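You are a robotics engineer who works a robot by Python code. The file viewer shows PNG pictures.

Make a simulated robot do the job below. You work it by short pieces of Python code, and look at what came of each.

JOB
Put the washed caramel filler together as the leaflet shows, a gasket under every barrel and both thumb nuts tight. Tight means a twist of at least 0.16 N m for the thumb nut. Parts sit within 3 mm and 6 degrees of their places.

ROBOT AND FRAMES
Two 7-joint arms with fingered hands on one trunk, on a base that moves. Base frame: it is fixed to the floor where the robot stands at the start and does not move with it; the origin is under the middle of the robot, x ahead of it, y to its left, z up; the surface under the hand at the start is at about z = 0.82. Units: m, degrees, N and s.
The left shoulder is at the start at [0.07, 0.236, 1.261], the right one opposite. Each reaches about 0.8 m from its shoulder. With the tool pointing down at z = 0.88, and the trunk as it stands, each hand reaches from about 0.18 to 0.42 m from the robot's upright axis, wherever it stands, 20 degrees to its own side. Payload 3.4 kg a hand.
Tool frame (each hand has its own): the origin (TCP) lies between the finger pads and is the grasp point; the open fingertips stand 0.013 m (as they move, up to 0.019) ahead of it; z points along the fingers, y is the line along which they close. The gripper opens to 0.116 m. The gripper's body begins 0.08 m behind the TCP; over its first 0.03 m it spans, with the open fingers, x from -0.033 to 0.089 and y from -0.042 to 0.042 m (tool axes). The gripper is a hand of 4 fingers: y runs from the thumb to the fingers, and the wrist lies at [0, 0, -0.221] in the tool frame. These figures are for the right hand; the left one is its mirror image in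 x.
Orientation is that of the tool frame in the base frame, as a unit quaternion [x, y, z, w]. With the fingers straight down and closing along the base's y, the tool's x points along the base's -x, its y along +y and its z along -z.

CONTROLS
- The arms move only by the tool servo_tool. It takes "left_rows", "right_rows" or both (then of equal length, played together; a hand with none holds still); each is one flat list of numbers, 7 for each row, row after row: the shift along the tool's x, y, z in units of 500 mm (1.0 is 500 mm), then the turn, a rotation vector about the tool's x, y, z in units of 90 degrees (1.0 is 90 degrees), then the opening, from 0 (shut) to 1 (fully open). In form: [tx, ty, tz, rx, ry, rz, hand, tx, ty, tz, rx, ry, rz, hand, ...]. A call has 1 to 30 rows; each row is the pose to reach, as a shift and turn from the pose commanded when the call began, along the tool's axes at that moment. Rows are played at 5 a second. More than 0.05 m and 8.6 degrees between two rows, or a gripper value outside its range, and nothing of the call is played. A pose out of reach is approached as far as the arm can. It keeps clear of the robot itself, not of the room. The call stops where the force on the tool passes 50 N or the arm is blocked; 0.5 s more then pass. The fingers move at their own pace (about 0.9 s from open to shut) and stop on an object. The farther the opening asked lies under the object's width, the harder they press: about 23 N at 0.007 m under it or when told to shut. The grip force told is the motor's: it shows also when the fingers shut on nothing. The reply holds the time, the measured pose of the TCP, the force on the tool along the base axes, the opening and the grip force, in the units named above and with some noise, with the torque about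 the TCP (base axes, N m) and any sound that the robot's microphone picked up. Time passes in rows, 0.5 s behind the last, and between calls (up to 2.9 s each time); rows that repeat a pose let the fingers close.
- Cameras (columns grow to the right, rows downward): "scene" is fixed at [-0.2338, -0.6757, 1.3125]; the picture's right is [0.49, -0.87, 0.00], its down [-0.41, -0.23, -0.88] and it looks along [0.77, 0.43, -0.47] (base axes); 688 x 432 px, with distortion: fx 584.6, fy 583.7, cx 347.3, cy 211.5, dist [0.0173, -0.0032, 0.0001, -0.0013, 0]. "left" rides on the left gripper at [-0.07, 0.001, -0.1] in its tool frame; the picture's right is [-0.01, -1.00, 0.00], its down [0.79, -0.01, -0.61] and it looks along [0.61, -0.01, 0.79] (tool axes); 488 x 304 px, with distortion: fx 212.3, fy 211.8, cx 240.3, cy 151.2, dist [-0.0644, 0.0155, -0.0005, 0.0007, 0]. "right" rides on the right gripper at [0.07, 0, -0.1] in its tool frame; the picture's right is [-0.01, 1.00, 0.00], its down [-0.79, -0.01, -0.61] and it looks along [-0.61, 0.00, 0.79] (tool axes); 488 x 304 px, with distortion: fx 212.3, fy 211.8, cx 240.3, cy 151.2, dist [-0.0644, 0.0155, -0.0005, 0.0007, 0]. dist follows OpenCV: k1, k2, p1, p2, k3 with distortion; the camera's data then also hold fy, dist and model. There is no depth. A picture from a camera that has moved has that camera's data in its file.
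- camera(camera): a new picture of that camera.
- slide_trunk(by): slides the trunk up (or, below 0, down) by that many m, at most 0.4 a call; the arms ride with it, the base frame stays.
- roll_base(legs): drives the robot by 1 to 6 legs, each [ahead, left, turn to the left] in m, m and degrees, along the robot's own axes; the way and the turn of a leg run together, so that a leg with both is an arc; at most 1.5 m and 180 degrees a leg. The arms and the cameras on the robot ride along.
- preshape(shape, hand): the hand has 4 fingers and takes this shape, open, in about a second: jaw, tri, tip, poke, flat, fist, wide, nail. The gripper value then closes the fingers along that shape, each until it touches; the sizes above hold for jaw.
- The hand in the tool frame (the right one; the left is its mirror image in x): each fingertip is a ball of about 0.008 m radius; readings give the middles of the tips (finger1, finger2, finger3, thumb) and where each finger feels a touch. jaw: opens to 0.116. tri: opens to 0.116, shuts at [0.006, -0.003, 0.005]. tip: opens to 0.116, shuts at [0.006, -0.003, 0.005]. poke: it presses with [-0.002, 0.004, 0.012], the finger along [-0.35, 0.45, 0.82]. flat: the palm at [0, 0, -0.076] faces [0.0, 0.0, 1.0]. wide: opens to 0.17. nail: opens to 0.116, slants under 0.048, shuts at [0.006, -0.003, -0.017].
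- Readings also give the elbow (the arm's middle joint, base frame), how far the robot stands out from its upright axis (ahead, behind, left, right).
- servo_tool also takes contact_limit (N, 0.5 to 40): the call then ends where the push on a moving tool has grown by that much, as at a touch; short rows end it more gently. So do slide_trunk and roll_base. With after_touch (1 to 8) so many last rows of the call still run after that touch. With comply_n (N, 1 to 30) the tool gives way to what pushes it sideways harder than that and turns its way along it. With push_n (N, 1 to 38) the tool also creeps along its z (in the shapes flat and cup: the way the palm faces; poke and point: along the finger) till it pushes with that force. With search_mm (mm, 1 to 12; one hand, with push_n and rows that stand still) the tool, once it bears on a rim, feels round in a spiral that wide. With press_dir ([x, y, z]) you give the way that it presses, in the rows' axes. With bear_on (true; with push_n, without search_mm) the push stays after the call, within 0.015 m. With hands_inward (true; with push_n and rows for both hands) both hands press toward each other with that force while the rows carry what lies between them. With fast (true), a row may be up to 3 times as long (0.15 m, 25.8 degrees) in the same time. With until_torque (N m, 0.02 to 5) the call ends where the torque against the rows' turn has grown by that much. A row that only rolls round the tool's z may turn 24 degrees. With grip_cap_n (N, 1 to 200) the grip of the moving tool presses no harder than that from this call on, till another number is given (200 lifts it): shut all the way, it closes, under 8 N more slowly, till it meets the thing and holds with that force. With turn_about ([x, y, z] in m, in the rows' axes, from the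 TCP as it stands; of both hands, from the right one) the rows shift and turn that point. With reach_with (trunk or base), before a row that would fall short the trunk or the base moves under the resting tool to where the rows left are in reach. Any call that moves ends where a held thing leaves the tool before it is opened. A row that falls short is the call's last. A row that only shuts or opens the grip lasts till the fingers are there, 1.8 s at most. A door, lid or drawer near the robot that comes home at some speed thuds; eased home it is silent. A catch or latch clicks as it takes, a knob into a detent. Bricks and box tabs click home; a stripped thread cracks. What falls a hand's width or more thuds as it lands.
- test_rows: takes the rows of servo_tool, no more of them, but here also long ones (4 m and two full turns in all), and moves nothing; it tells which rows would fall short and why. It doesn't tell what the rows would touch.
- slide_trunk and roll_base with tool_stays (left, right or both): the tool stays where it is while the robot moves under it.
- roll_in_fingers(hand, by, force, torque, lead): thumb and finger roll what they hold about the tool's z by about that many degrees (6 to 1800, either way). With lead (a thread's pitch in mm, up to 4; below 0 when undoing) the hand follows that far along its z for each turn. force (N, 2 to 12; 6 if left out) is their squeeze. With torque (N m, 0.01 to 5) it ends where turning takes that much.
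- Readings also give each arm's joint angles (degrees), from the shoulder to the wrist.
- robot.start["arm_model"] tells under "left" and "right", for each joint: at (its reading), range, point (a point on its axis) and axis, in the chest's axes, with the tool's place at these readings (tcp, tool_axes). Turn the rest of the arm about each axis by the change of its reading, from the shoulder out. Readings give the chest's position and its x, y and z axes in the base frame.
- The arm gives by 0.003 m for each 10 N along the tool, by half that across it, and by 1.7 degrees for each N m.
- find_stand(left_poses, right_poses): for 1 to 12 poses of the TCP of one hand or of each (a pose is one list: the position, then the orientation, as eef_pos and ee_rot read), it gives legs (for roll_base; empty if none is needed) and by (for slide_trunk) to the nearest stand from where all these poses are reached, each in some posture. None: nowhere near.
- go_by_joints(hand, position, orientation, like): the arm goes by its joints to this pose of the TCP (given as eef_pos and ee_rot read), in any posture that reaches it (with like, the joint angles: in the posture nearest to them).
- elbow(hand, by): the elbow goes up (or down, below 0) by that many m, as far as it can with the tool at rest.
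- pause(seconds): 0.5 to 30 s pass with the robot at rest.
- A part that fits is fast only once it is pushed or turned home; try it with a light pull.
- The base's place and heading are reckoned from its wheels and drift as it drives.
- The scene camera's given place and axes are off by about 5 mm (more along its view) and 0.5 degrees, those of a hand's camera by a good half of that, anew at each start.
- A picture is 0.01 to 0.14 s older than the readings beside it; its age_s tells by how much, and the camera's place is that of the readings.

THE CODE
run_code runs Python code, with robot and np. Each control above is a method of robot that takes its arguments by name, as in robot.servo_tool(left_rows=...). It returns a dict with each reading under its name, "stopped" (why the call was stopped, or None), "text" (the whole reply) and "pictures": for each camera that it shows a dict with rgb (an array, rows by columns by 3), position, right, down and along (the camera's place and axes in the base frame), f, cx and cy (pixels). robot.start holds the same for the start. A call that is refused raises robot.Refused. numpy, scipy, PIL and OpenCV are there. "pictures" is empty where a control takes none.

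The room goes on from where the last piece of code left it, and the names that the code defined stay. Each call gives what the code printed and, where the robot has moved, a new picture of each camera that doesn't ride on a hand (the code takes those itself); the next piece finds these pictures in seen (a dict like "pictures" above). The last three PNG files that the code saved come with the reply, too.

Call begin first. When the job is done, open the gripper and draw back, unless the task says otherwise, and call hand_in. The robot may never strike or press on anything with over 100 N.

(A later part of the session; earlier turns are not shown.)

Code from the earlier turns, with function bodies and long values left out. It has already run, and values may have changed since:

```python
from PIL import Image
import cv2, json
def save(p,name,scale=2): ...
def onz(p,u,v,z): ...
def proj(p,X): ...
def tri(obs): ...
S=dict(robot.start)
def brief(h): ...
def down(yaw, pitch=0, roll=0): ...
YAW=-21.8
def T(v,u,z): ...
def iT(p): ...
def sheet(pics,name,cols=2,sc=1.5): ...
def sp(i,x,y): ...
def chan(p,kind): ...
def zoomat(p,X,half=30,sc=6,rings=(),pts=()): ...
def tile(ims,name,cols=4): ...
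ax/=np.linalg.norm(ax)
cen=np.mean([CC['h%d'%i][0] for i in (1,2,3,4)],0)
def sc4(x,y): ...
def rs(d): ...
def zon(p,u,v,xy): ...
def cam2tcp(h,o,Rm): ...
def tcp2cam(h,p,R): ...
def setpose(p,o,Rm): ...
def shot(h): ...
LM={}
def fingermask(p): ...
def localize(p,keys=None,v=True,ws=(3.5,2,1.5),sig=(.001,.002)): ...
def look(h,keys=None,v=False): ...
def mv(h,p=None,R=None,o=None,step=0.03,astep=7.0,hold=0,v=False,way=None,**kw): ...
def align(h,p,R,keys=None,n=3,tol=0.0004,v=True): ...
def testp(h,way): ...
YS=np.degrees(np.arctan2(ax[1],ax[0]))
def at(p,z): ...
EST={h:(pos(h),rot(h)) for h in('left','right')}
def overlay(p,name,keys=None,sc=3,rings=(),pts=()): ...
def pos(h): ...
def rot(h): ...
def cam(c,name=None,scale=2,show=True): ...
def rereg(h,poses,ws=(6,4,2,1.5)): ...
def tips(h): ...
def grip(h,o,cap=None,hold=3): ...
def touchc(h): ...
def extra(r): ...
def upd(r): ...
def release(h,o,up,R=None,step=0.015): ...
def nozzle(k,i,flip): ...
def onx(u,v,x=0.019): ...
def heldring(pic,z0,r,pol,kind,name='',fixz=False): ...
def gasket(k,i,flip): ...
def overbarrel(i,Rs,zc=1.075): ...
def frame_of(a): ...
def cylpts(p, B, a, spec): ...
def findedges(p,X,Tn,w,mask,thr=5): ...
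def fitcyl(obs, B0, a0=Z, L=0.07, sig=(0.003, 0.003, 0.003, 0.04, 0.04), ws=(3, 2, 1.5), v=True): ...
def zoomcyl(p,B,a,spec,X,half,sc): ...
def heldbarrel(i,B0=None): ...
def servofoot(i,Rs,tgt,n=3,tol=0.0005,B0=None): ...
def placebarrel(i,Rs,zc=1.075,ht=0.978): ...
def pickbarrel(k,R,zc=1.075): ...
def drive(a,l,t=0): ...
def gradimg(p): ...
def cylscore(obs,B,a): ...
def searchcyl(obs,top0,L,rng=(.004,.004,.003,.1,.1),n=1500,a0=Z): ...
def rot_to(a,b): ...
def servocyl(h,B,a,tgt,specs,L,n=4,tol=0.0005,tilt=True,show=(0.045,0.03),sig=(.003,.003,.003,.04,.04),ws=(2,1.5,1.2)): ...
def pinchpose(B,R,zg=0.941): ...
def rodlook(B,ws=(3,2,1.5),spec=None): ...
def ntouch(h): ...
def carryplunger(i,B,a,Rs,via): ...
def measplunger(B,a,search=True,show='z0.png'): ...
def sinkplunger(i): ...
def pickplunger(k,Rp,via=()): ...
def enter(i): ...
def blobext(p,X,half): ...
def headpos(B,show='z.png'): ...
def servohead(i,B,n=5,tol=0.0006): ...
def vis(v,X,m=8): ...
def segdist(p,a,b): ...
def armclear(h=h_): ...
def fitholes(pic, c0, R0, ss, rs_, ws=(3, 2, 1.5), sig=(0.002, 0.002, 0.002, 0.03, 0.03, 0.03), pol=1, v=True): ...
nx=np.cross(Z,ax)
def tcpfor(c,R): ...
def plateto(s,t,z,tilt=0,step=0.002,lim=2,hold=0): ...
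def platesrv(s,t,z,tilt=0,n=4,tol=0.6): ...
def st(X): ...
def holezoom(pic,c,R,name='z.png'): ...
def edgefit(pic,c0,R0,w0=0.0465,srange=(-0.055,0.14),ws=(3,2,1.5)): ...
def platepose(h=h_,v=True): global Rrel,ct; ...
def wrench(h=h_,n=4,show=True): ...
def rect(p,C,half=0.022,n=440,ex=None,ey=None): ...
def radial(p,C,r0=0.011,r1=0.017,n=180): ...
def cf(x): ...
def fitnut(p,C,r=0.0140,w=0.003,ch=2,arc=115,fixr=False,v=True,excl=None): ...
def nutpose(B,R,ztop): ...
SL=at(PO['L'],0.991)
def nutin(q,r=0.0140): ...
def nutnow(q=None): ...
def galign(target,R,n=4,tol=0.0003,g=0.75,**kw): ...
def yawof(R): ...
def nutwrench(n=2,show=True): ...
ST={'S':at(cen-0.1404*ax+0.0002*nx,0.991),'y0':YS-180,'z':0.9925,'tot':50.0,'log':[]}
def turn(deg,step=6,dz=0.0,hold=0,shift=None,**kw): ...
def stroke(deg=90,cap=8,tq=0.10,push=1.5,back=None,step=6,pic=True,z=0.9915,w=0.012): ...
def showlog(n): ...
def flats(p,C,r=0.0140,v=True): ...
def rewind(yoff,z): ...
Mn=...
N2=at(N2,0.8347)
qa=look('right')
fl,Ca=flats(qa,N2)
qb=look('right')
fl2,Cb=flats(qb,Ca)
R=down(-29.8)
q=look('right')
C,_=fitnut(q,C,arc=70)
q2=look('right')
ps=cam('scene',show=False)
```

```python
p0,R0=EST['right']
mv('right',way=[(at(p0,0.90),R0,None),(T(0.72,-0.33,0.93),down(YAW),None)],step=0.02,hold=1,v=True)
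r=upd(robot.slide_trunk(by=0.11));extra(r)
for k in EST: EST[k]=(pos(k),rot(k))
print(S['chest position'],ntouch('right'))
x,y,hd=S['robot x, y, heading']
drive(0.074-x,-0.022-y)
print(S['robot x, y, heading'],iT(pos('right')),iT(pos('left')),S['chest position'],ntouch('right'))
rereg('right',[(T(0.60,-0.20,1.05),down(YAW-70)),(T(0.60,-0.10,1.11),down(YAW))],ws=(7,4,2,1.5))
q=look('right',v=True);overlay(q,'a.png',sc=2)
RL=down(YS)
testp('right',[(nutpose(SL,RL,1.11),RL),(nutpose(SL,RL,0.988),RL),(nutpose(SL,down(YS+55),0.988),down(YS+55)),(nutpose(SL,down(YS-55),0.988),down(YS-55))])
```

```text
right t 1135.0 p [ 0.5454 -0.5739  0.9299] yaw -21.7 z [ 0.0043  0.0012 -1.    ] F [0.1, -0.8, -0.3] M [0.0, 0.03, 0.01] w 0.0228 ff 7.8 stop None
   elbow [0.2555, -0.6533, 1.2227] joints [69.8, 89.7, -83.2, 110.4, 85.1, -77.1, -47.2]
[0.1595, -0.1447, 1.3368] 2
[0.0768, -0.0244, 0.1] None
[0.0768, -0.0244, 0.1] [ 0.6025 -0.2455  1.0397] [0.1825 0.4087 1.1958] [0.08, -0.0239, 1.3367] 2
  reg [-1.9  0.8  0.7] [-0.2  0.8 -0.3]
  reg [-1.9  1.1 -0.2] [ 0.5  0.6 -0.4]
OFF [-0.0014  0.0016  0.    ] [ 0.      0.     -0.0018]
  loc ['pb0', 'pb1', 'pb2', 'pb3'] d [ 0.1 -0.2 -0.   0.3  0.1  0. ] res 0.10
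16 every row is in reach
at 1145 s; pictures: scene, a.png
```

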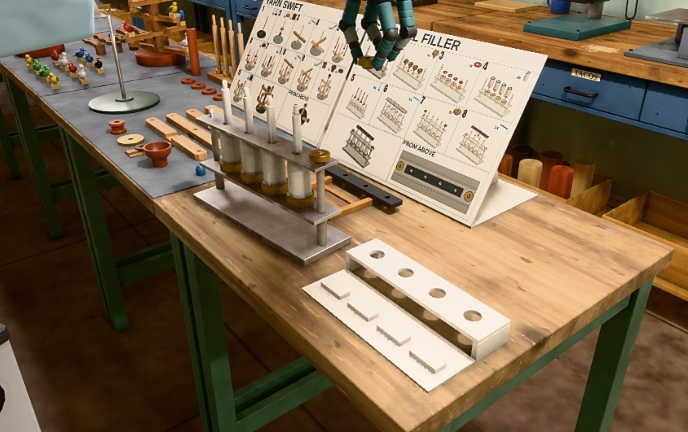

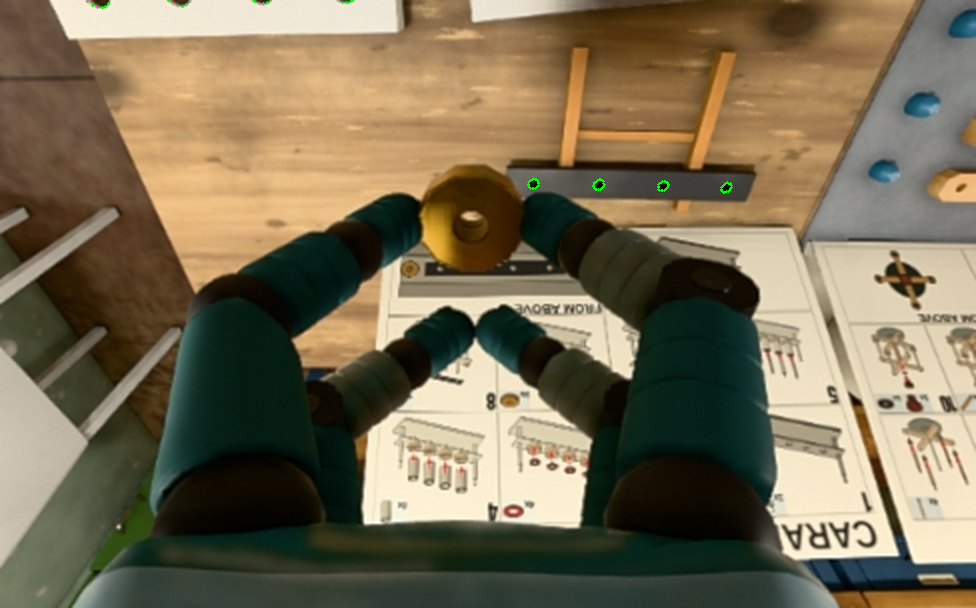

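```python
ps=cam('scene',show=False);print('pole base',iT(onz(ps,124,103,0.83)))
mv('right',way=[(T(0.56,0.05,1.115),down(25),None),(nutpose(SL+0.022*ax,RL,1.11),RL,None)],step=0.025,astep=6,hold=2,v=True)
armclear()
v1=look('right',v=True)
VL=[]
for s_,t_,z_ in [(0.022,0,1.04),(0.022,0.025,1.02),(0.022,-0.025,1.02),(0.022,0,1.015)]:
    mv('right',nutpose(SL+s_*ax+t_*nx,RL,z_),RL,step=0.02,hold=2,contact_limit=4)
    VL.append(look('right',v=True))
brief('right');armclear();print(S['right_joint angles'])
tile([zoomat(q,SL-[0,0,0.006],half=25,sc=8,rings=[(SL,0.003),(at(SL,0.9755),0.004,(255,0,0))]) for q in VL],'b.png',cols=4)
overlay(VL[-1],'a.png',sc=2,rings=[(SL,0.003)])
```

```text
pole base [0.5271 0.8147 0.83  ]
right t 1150.1 p [0.5191 0.0369 1.1111] yaw 73.2 z [ 0.006  0.002 -1.   ] F [-0.8, 0.2, -1.2] M [0.02, 0.0, 0.0] w 0.0225 ff 7.6 stop None
   elbow [0.4227, -0.2541, 1.3106] joints [84.1, 5.3, -83.8, 83.4, 83.1, -94.7, -85.6]
  forearm axis to rod tops [np.float64(0.264), np.float64(0.268), np.float64(0.272), np.float64(0.276)] elbow [ 0.4868 -0.079   1.3106] wrist [0.4673 0.2261 1.3321]
  no landmarks
  no landmarks
  no landmarks
  no landmarks
  no landmarks
right t 1159.5 p [0.5171 0.0394 1.0159] yaw 73.6 z [-0.0004 -0.0028 -1.    ] F [-0.4, -0.2, -0.1] M [-0.01, -0.01, 0.02] w 0.0225 ff 8.5 stop None
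  forearm axis to rod tops [np.float64(0.216), np.float64(0.209), np.float64(0.203), np.float64(0.197)] elbow [ 0.4797 -0.0743  1.2689] wrist [0.4653 0.2292 1.2369]
[76.6, 4.0, -91.5, 79.4, 77.1, -85.3, -87.5]
at 1160 s; pictures: scene, b.png, a.png
```

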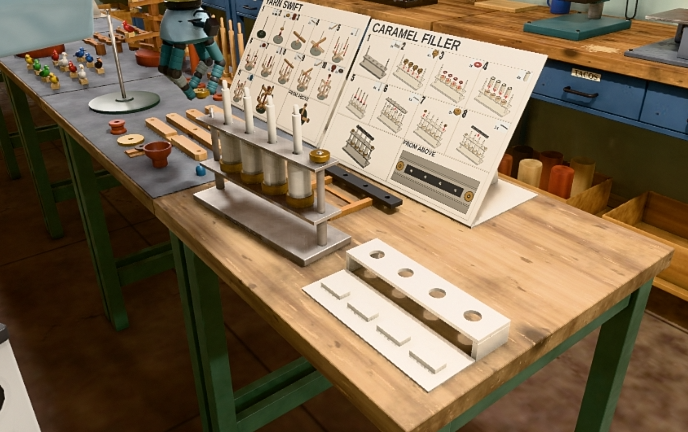

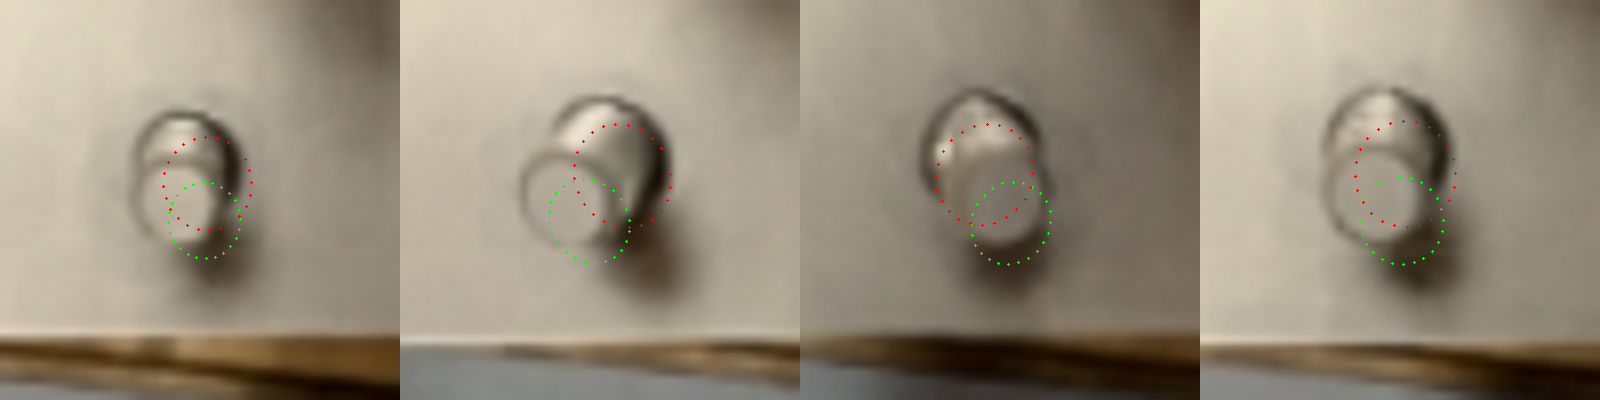

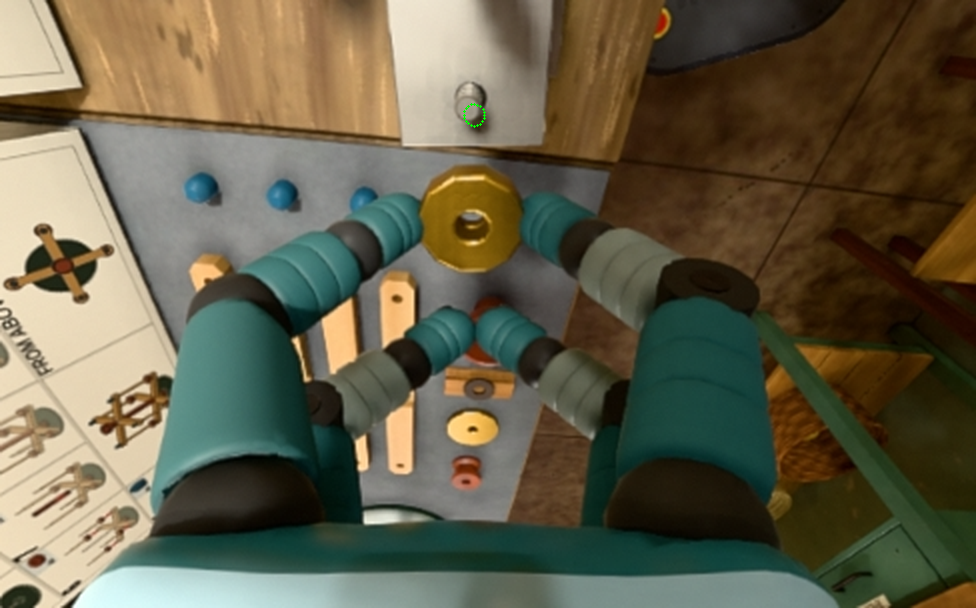

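```python
obs=[]
for q,(x,y) in zip(VL,[(181,203),(167,203),(197,202),(182,197)]):
    c=proj(q,SL-[0,0,0.006])[0];x0,y0=int(round(c[0]))-25,int(round(c[1]))-25
    obs.append((q,x0+(x+.5)/8-.5,y0+(y+.5)/8-.5))
X,res=tri(obs);print(st(X),res,st(SL))
print([st(onz(q,u,v,0.991))[:2].tolist() for q,u,v in obs])
SLp=np.mean([onz(q,u,v,0.991) for q,u,v in obs],0)
NT=np.array([0.0182,-0.0005,0.0002])
for q in VL: fitnut(q,nutnow(q),arc=70,fixr=True,r=0.014)
ims=[rect(q,nutnow(q),ex=q['R'].apply([0,1,0])) for q in (v1,VL[1],VL[3])]
for i in ims: cv2.drawMarker(i,(220,220),(255,0,255),cv2.MARKER_CROSS,15,1)
tile(ims,'b.png')
# has the stand moved? compare scene pictures
s_old=ST['log'][0][2] if len(ST['log'][0])>2 else ST['log'][2][2]
s_new=cam('scene',show=False)
for nm,box in (('left foot',(188,180,240,215)),('right foot',(290,225,355,270))):
    a=cv2.cvtColor(s_old['rgb'][box[1]:box[3],box[0]:box[2]],cv2.COLOR_RGB2GRAY).astype(np.float32);b=cv2.cvtColor(s_new['rgb'][box[1]:box[3],box[0]:box[2]],cv2.COLOR_RGB2GRAY).astype(np.float32)
    W=np.eye(2,3,dtype=np.float32);cc,W=cv2.findTransformECC(a,b,W,cv2.MOTION_TRANSLATION);print(nm,cc,W[:,2])
```

```text
[139.   -1.  991.9] [0.0004, 0.0002, 0.0002, 0.0002] [140.7   0.5 991. ]
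[[139.3, -1.4], [139.4, -1.0], [139.2, -0.7], [139.1, -0.9]]
  nut [0.5102 0.0201 1.0381] r 0.0140 res 0.31 in tool [18.7 -0.1  0.2]
  nut [0.4872 0.029  1.0213] r 0.0140 res 0.32 in tool [18.4  0.3  0.2]
  nut [0.5336 0.0114 1.0203] r 0.0140 res 0.32 in tool [18.3  0.5  0.2]
  nut [0.5119 0.0214 1.0157] r 0.0140 res 0.27 in tool [18.7 -0.2  0.2]
left foot 0.9679505005697714 [-0.0724  0.095 ]
right foot 0.8990970074814921 [ 0.0042 -0.159 ]
at 1160 s; pictures: b.png
```

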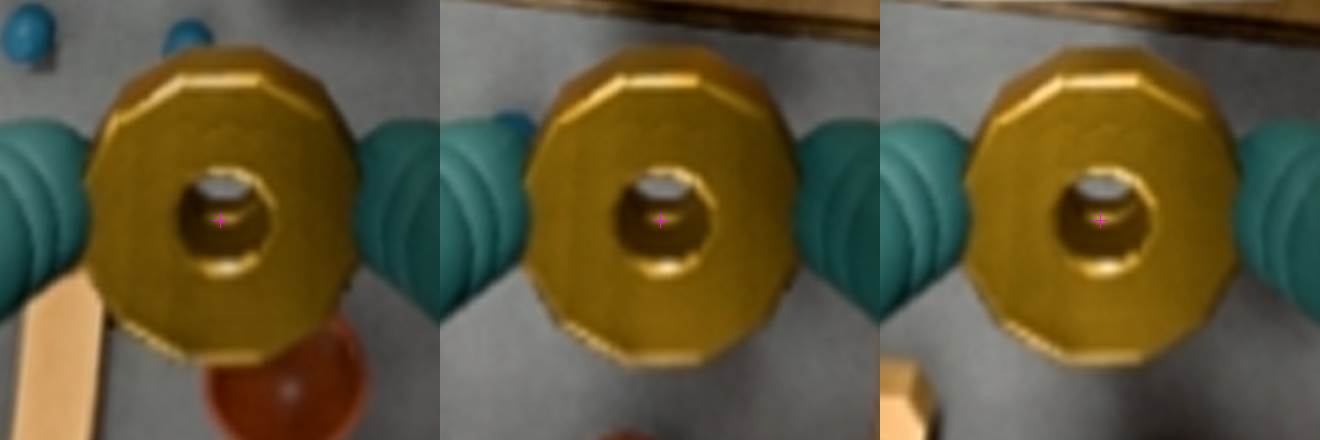

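```python
NT=np.array([0.0183,-0.0001,0.0002])
mv('right',nutpose(SLp,RL,1.010),RL,step=0.01,hold=2,contact_limit=3)
q=galign(nutpose(SLp,RL,1.0085),RL,tol=0.0004,g=0.7,contact_limit=3)
F0,M0=wrench(n=2)
r=mv('right',nutpose(SLp,RL,0.994),RL,step=0.001,hold=1,contact_limit=2.5,v=True)
q2=look('right');print('nut',st(nutnow()));nutwrench(n=2)
ps=cam('scene',show=False)
tile([zoomat(q,nutnow(q),half=40,sc=6),zoomat(q2,nutnow(q2),half=40,sc=6),zoomat(ps,SL,half=20,sc=12)],'b.png')
```

```text
err s,t,z [-2.24 -2.   -1.87] deg 0.33
  err s,t,z [-1.61  0.4   0.3 ] deg 0.47
  err s,t,z [-0.36  0.16 -0.41] deg 0.55
  err s,t,z [0.29 1.2  0.12] deg 0.57
  err s,t,z [ 0.09  0.71 -1.08] deg 0.30
  F(s,t,z) [ 0.08 -0.24 -0.57] M(s,t,z) [-0.003 -0.006 -0.005] sdM [0.015 0.015 0.015]
  >> stopped in row 17 (right hand): the force on the tool changed by as much as was asked; the commanded pose now lies on the row's line, as far along as the tool got
right t 1169.6 p [0.5111 0.014  0.9943] yaw 73.2 z [-0.0004 -0.0028 -1.    ] F [-0.7, 3.4, 0.1] M [0.06, 0.0, 0.0] w 0.0222 ff 8.2 stop stopped in row 17 (right hand): the force on the tool changed by as much as was asked; the commanded pose now lies on the row's line, as far along as the tool got
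   elbow [0.4129, -0.2716, 1.2589] joints [74.3, 9.1, -92.8, 84.3, 74.8, -83.4, -86.6]
nut [138.2  -1.5 993.5]
  F(s,t,z) [ 2.68  0.81 -1.28] M about nut [-0.     0.024 -0.025] yaw 73.2 nut [138.   -1.5 994.2] ff 8.1
at 1171 s; pictures: scene, b.png
```

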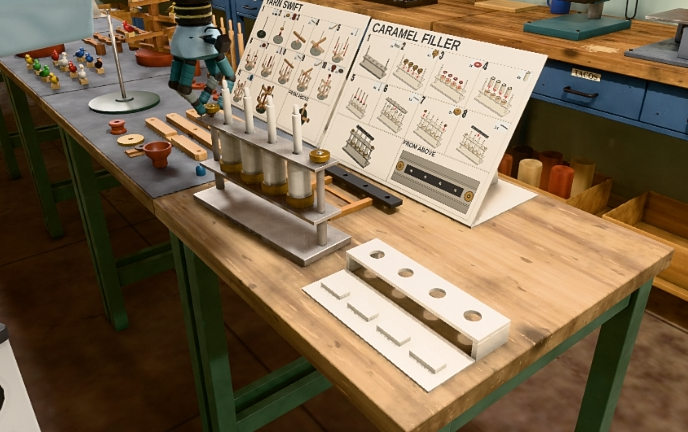

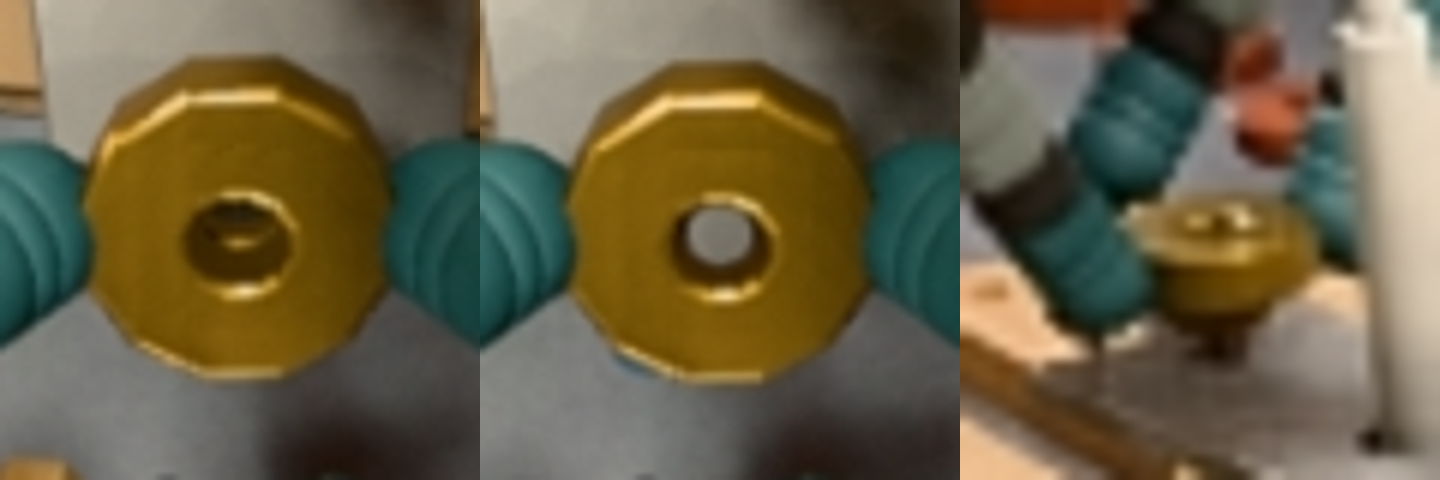

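```python
STR=ST
ST={'S':at(cen+0.1392*ax-0.001*nx,0.991),'y0':YS,'z':0.9925,'tot':0.0,'log':[],'bias':np.zeros(3)}
EST['right']=(pos('right'),rot('right'))
mv('right',EST['right'][0]+0.0008*ax+0.0003*nx,RL,hold=1,contact_limit=3);nutwrench()
r=turn(50,step=5,push_n=2.5,until_torque=0.12);ST['tot']+=50
nutwrench();q2=look('right');print('nut',st(nutnow()))
ps=cam('scene',show=False)
tile([zoomat(q2,nutnow(q2),half=40,sc=6),zoomat(ps,SL,half=20,sc=12)],'b.png');save(q2,'a.png',2);print(S['right_joint angles'])
```

```text
F(s,t,z) [ 0.03  0.58 -1.1 ] M about nut [-0.017  0.016  0.001] yaw 73.2 nut [138.5  -1.4 994.2] ff 7.7
  F(s,t,z) [ 1.92 -0.27  1.87] M about nut [0.009 0.011 0.049] yaw 23.4 nut [140.4  -0.  992.5] ff 7.7
nut [140.9  -0.2 992.3]
[70.6, 10.2, -88.0, 83.2, 70.8, -86.2, -40.2]
at 1176 s; pictures: scene, b.png, a.png
```

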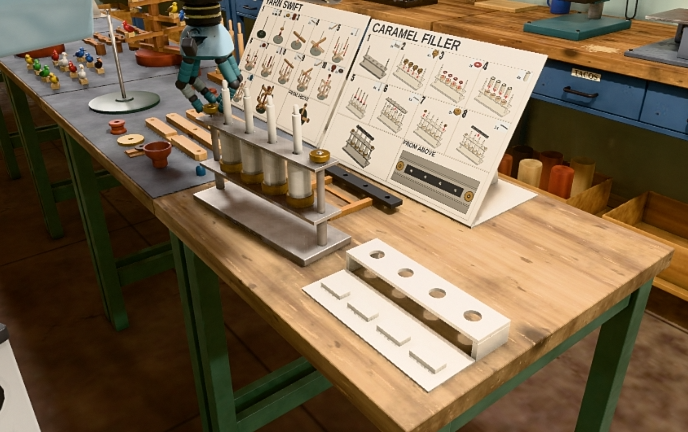

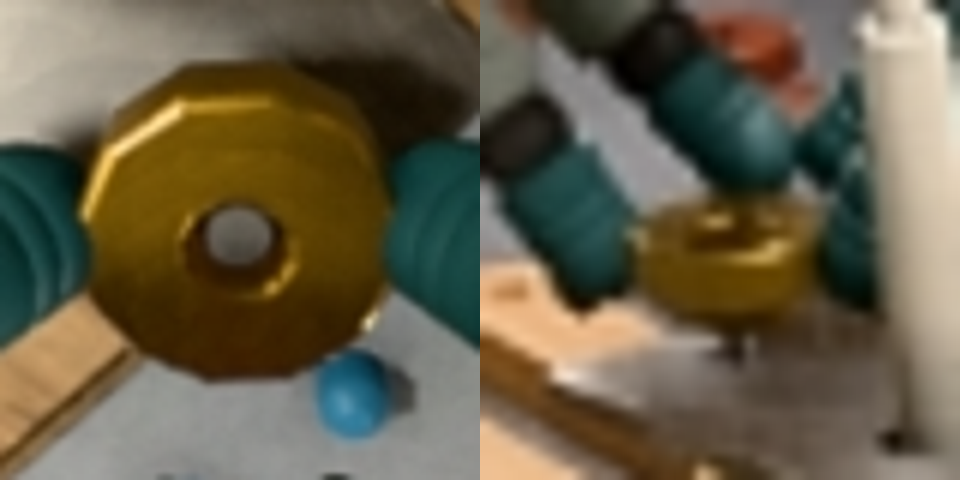

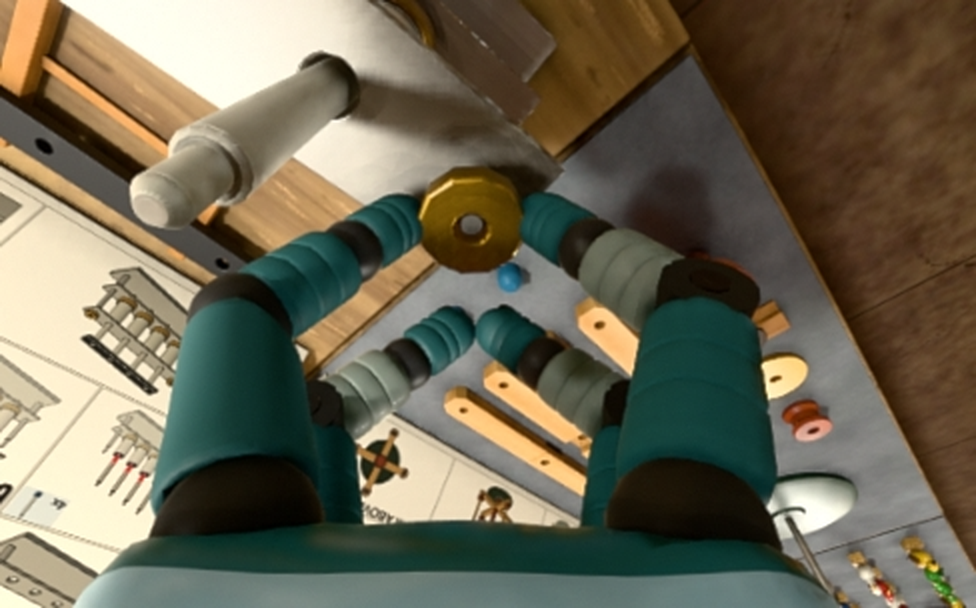

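```python
NT=np.array([0.0190,0.0,0.0])
ST['S']=at(cen+0.1398*ax-0.0005*nx,0.991)
n=0
for k in range(4):
    n+=1
    if not stroke(z=0.9922,push=1.5): break
showlog(n);print(S['right_elbow'],S['right_joint angles']);armclear()
```

```text
stroke 90 tot 140 [139.7   0.1 992. ] [139.6  -2.1 990.6] F0 [1.1 0.2 0.4] F [ 1.2 -4.7  1.8] Mz 0.059 ff 7.8 nt 2 stop None
stroke 90 tot 230 [139.9   1.  991.1] [140.7  -0.9 990. ] F0 [-0.8  0.9 -0.5] F [ 1.3 -2.1  1.9] Mz 0.033 ff 8.3 nt 2 stop None
stroke 90 tot 320 [140.5  -0.5 992.4] [139.4  -1.6 992.1] F0 [1.7 0.2 0.5] F [-0.  -1.2  1.6] Mz -0.005 ff 7.7 nt 2 stop None
stroke 90 tot 410 [140.4  -1.8 992.1] [138.8  -1.3 989.5] F0 [0.1 1.6 0.5] F [-1.8  0.1  2. ] Mz 0.006 ff 8.4 nt 2 stop None
[0.3959, -0.2752, 1.2159] [63.4, 9.3, -79.7, 82.7, 62.9, -91.5, -43.3]
  forearm axis to rod tops [np.float64(0.167), np.float64(0.165), np.float64(0.164), np.float64(0.163)] elbow [ 0.4698 -0.1085  1.2159] wrist [0.4829 0.1975 1.2107]
at 1222 s; pictures: scene, b.png
```

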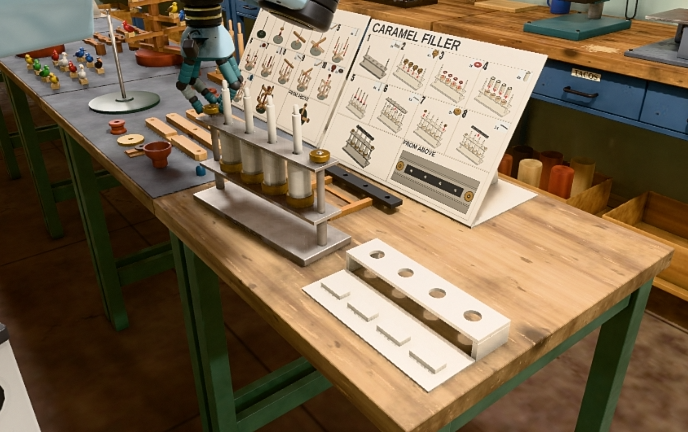

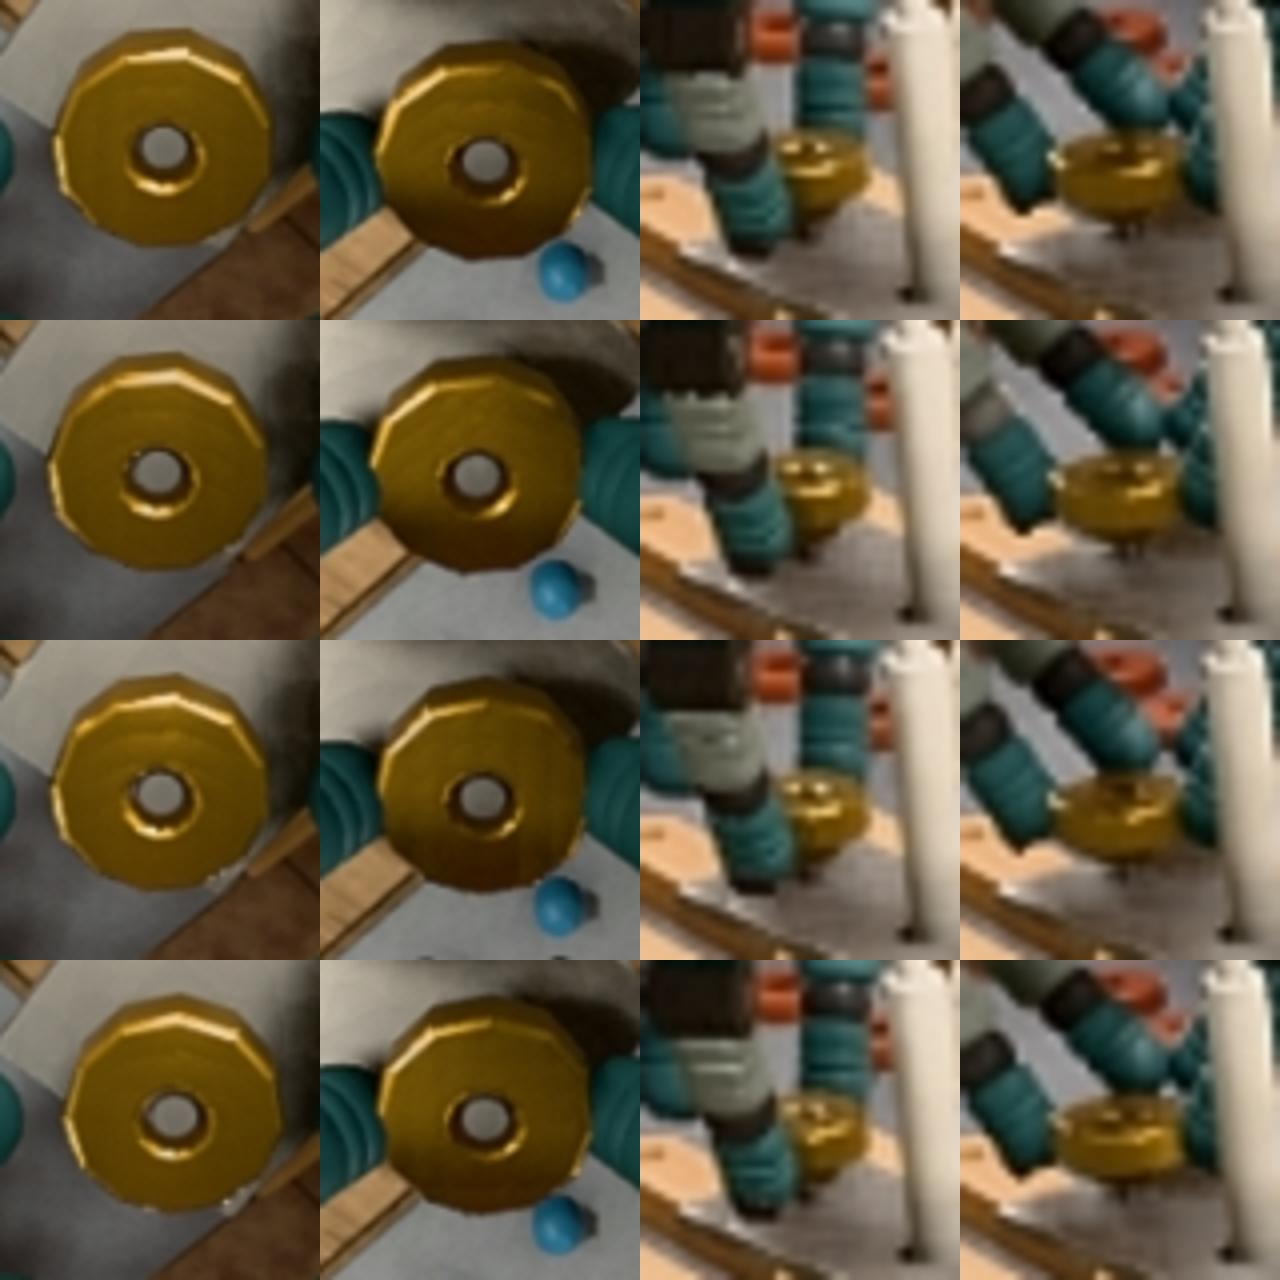

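```python
def keepelbow(zmin=1.24,zt=1.29):
    if S['right_elbow'][2]<zmin:
        mv('right',o=0.042/0.116,hold=2)
        r=upd(robot.elbow(hand='right',by=float(zt-S['right_elbow'][2])));extra(r);EST['right']=(pos('right'),rot('right'))
        print('  elbow up',S['right_elbow'],st(nutnow()))
ST['bias']=-0.0004*nx
n=0
for k in range(6):
    keepelbow();n+=1
    if not stroke(z=0.9915,push=1.2): break
showlog(min(n,4));print(S['right_elbow'],S['right_joint angles']);armclear()
```

```text
elbow up [0.42, -0.274, 1.2909] [139.   -1.4 990.5]
stroke 90 tot 500 [141.   -1.5 989.4] [140.3  -1.7 988. ] F0 [ 1.5 -0.8 -0.7] F [-0.8 -2.8  1.8] Mz 0.034 ff 8.0 nt 2 stop None
stroke 90 tot 590 [140.9  -0.5 990.7] [139.2  -2.3 989.8] F0 [ 2.2 -1.3 -0.1] F [ 0.  -1.3  1.2] Mz -0.006 ff 3.3 nt 2 stop None
stroke 90 tot 680 [140.1  -1.3 991.7] [138.5  -2.3 991. ] F0 [ 0.4 -1.   0.5] F [-1.3  0.3  1.4] Mz 0.025 ff 8.4 nt 2 stop None
stroke 90 tot 770 [140.1  -0.5 991.8] [141.1  -1.9 988.9] F0 [ 2.4 -1.1 -1. ] F [ 2.9 -4.4  1.4] Mz 0.036 ff 7.6 nt 2 stop None
stroke 90 tot 859 [140.   -1.1 990.6] [140.9  -2.5 990.2] F0 [ 0.8 -0.1  1.4] F [ 0.4 -2.1  1.5] Mz 0.049 ff 7.4 nt 2 stop None
stroke 90 tot 950 [140.1  -0.3 990.8] [139.2  -1.4 989.6] F0 [ 2.8 -0.3 -0.8] F [ 0.3 -2.3  1. ] Mz 0.016 ff 7.5 nt 2 stop None
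[0.4039, -0.2789, 1.2344] [68.4, 9.9, -85.5, 82.9, 68.4, -87.8, -41.9]
  forearm axis to rod tops [np.float64(0.18), np.float64(0.175), np.float64(0.171), np.float64(0.166)] elbow [ 0.4786 -0.109   1.2344] wrist [0.483  0.1993 1.2107]
at 1294 s; pictures: scene, b.png
```

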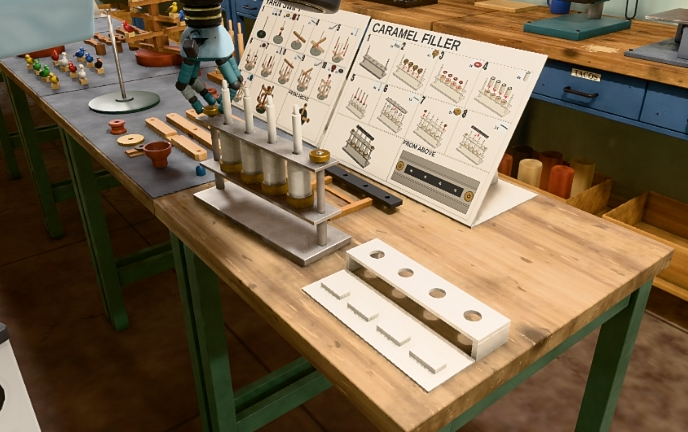

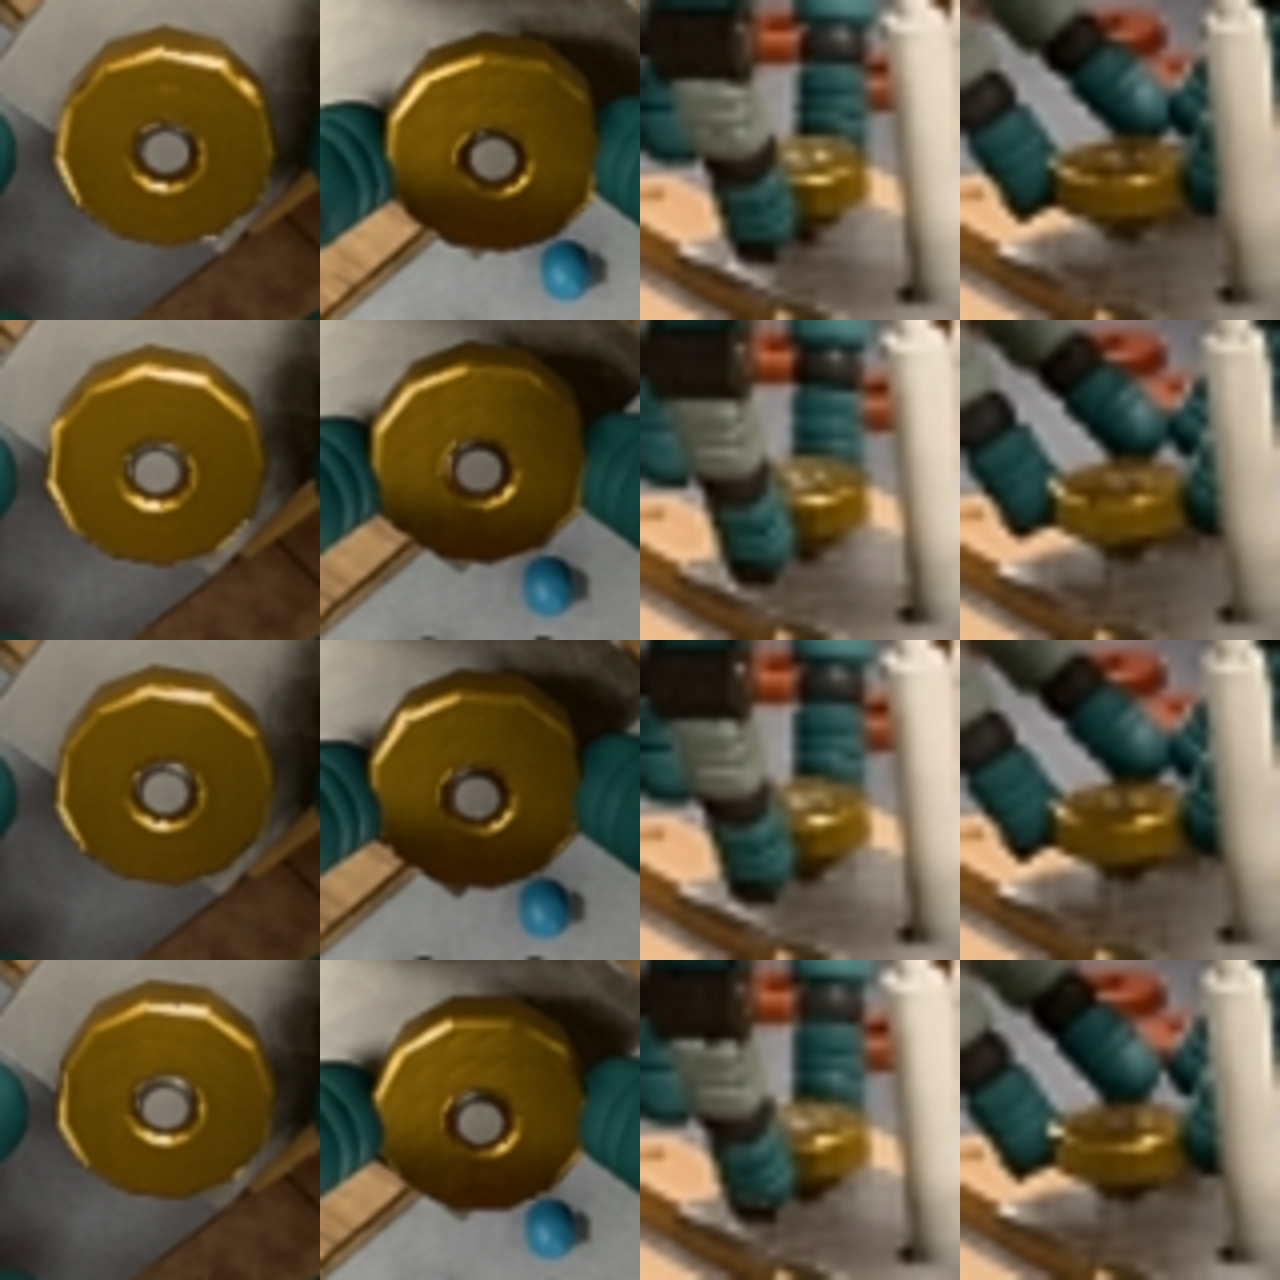

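```python
ST['bias']=-0.0008*nx;ST['S']=at(cen+0.1402*ax-0.0007*nx,0.991)
n=0
for k in range(8):
    keepelbow();n+=1
    if not stroke(z=0.9903,push=1.2): break
showlog(min(n,3));print(S['right_elbow'],S['right_joint angles']);armclear()
```

```text
elbow up [0.4219, -0.2717, 1.2944] [139.3  -0.5 990.3]
stroke 90 tot 1040 [140.9   0.2 989.8] [139.6  -1.3 990.1] F0 [ 1.8 -1.4  0.8] F [ 0.8 -3.3 -0.2] Mz 0.042 ff 8.0 nt 2 stop None
stroke 90 tot 1130 [140.5  -1.5 990.2] [140.2  -2.6 990.4] F0 [ 0.5 -0.8  0. ] F [-2.  -1.6  1.8] Mz 0.002 ff 7.8 nt 2 stop None
stroke 90 tot 1220 [141.5  -0.9 991.4] [140.8  -1.5 990. ] F0 [ 1.2  0.4 -0.8] F [ 0.7 -3.3  2.1] Mz -0.001 ff 7.8 nt 2 stop None
stroke 90 tot 1310 [140.1  -0.  989.4] [139.   -1.5 987.6] F0 [0.6 0.1 0.4] F [-2.9 -1.   1.2] Mz 0.035 ff 8.3 nt 2 stop None
stroke 90 tot 1400 [141.1  -0.5 989.3] [141.   -2.3 989.1] F0 [2.  0.7 0.4] F [ 1.6 -4.8  1.4] Mz 0.033 ff 8.2 nt 2 stop None
  >> stopped in row 15 (right hand): the torque grew by the amount asked; the commanded pose is now the measured one
stroke 88 tot 1487 [140.9  -1.5 990.9] [139.5  -2.4 988.8] F0 [-0.7 -0.1  0. ] F [ 0.  -2.7  0.5] Mz 0.135 ff 7.7 nt 2 stop stopped in row 15 (right hand): the torque grew by the amount asked; the commanded pose is now the measured one
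[0.4039, -0.2786, 1.2398] [69.7, 9.6, -87.5, 82.2, 70.0, -86.3, -43.6]
  forearm axis to rod tops [np.float64(0.184), np.float64(0.178), np.float64(0.172), np.float64(0.167)] elbow [ 0.4785 -0.1087  1.2398] wrist [0.4836 0.2002 1.2099]
at 1366 s; pictures: scene, b.png
```

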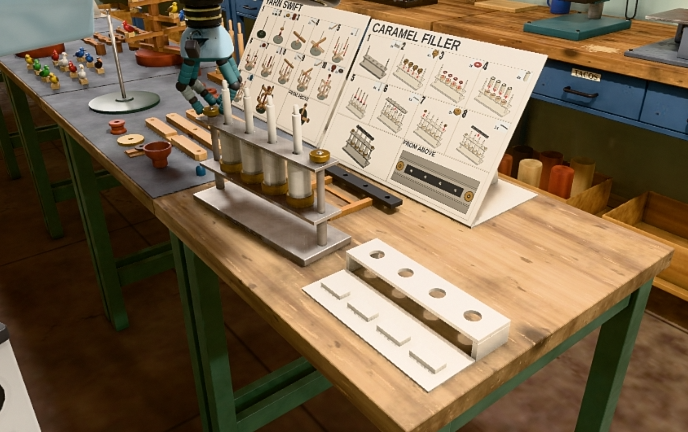

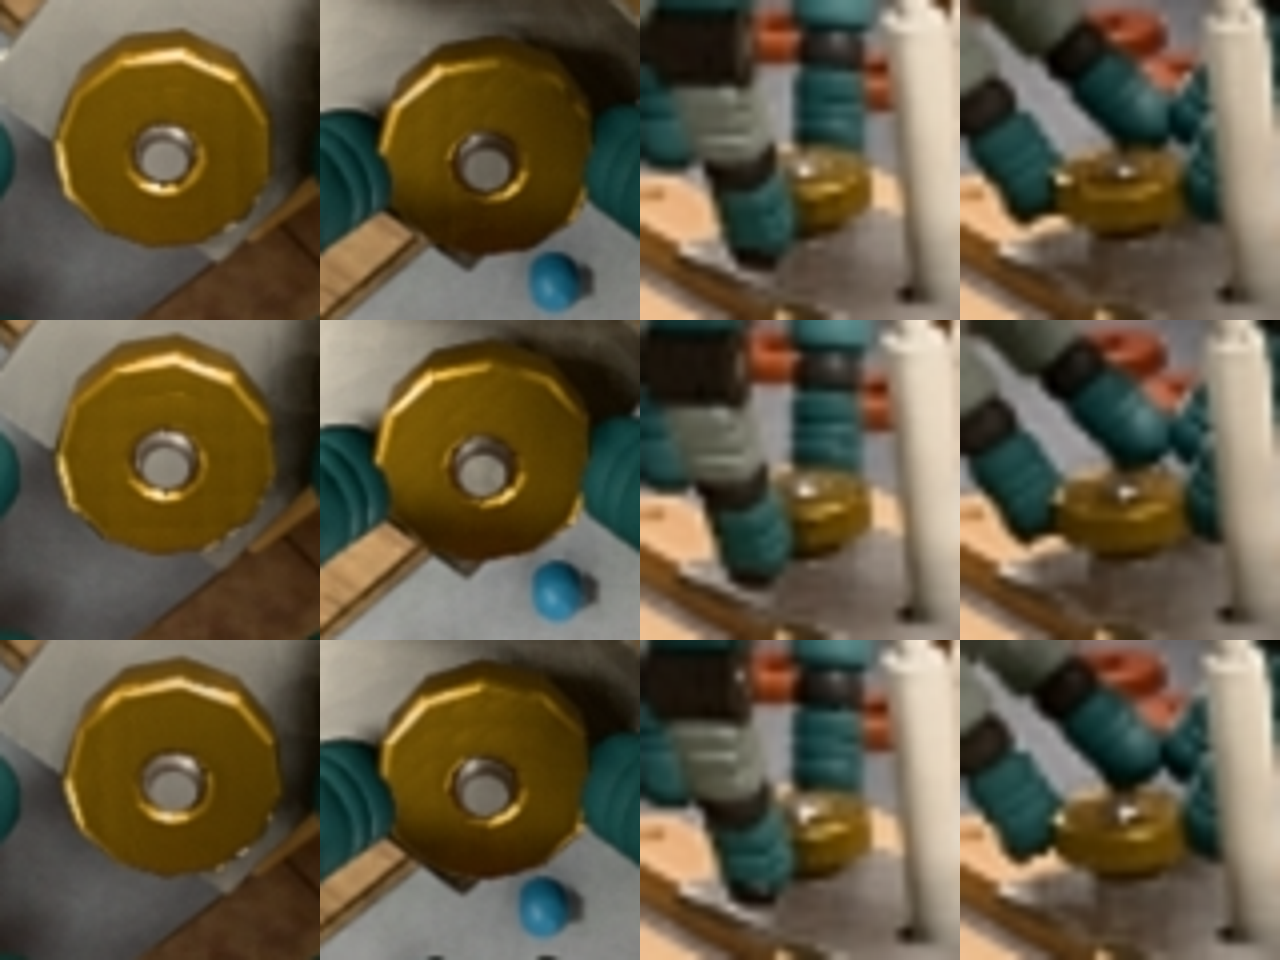

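```python
keepelbow(zmin=1.26)
rewind(25,0.990)
q=look('right');fl,C=flats(q,at(ST['S'],0.988))
offs=[round((fl+30*k-ST['y0']),1) for k in range(0,6)]
print('yaw',yawof(q['R']),'flat-aligned offsets',offs)
Image.fromarray(rect(q,C,ex=q['R'].apply([0,1,0]))).save('a.png')
```

```text
elbow up [0.4205, -0.272, 1.2852] [140.4  -1.6 988.5]
  corner at -1.2 amp 0.15 centre [138.7  -0.5 988. ] in tool [20.1  0.9  1.9]
yaw 98.77938080850191 flat-aligned offsets [np.float64(-59.6), np.float64(-29.6), np.float64(0.4), np.float64(30.4), np.float64(60.4), np.float64(90.4)]
at 1372 s; pictures: scene, a.png
```

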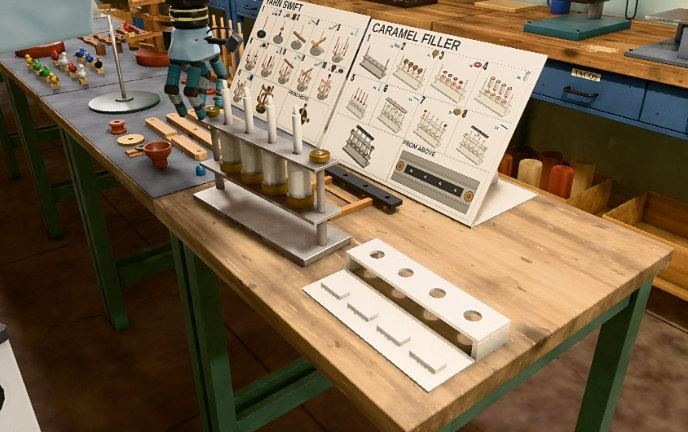

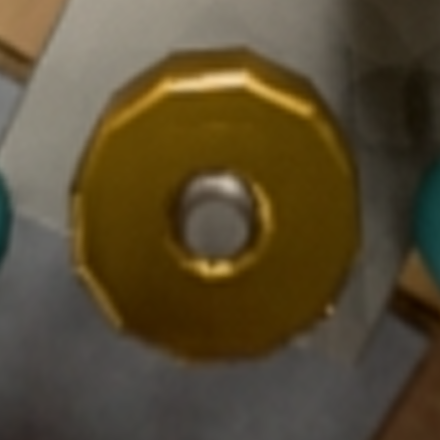

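```python
NT=np.array([0.0190,0.0,0.001])
Rt=down(ST['y0']+30)
for k in range(4):
    q=look('right');fl,C=flats(q,C)
    e=nutpose(C,Rt,0.988)-EST['right'][0]
    if (np.linalg.norm(e)<0.0007 and k>0) or k==3: break
    mv('right',EST['right'][0]+0.7*e,Rt,hold=2,contact_limit=3)
Fz,Mz0=nutwrench(n=4)
grip('right',0.012/0.116,cap=10,hold=3)
grip('right',0.008/0.116,cap=20,hold=3);print(S.get('right_touch'))
nutwrench(n=3)
TL=[]
for k in range(14):
    r=turn(3 if k==0 or Mn[2]<0.2 else 2,step=1.5,hold=1,until_torque=0.15)
    F,Mn=nutwrench(n=3);TL.append(shot('right'))
    if Mn[2]>0.25 or np.linalg.norm(F)>7 or ntouch('right')<2: break
for a in TL: flats(a,C)
tile([rect(a,C,n=300) for a in [q]+TL],'b.png',cols=5)
```

```text
corner at -1.4 amp 0.13 centre [138.7  -0.5 988. ] in tool [20.   1.   1.9]
  corner at -3.4 amp 0.14 centre [139.3  -0.8 988. ] in tool [19.1  0.5  1.8]
  corner at -1.0 amp 0.16 centre [140.2  -1.4 988. ] in tool [18.8 -0.2  2.1]
  corner at -3.8 amp 0.15 centre [139.8  -1.3 988. ] in tool [19.4 -0.8  0.8]
  F(s,t,z) [ 0.12 -0.   -0.07] M about nut [0.002 0.021 0.021] yaw 103.3 nut [139.6  -0.6 988.4] ff 0.0
  grip w 0.0232 ff 10.0 F [1.6, 0.6, 0.0] tips [[18.8, 20.0, 4.7], [-18.6, 7.8, 0.5], [-19.2, -7.1, 0.0], [18.6, -19.7, 4.2]]
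  grip w 0.0219 ff 20.4 F [2.7, 0.1, 0.2] tips [[19.2, 18.8, 4.1], [-19.5, 4.7, -0.7], [-19.2, -4.5, 0.1], [19.2, -19.5, 4.0]]
[[0.0179, 0.0135, 0.004], None, None, [0.0187, -0.0141, 0.0042]]
  F(s,t,z) [ 0.96 -1.63  0.03] M about nut [ 0.013 -0.005  0.004] yaw 103.4 nut [139.1  -0.2 987.2] ff 20.4
  F(s,t,z) [-0.33 -2.38 -0.14] M about nut [ 0.014 -0.004  0.133] yaw 100.4 nut [140.2  -0.7 986.4] ff 19.8
  F(s,t,z) [-0.73 -2.9   0.15] M about nut [ 0.025 -0.033  0.206] yaw 97.8 nut [140.    0.7 987.4] ff 19.6
  F(s,t,z) [-2.11 -1.17 -0.29] M about nut [ 0.024 -0.018  0.278] yaw 95.7 nut [139.8  -1.2 986.8] ff 19.7
  corner at -3.0 amp 0.21 centre [140.8  -0.3 988. ] in tool [18.2  0.1 -0.6]
  corner at -4.4 amp 0.19 centre [141.5   0.8 988. ] in tool [17.6 -0.5  0.4]
  corner at -6.1 amp 0.16 centre [140.6  -0.4 988. ] in tool [17.9  0.4 -0.2]
at 1387 s; pictures: scene, b.png
```

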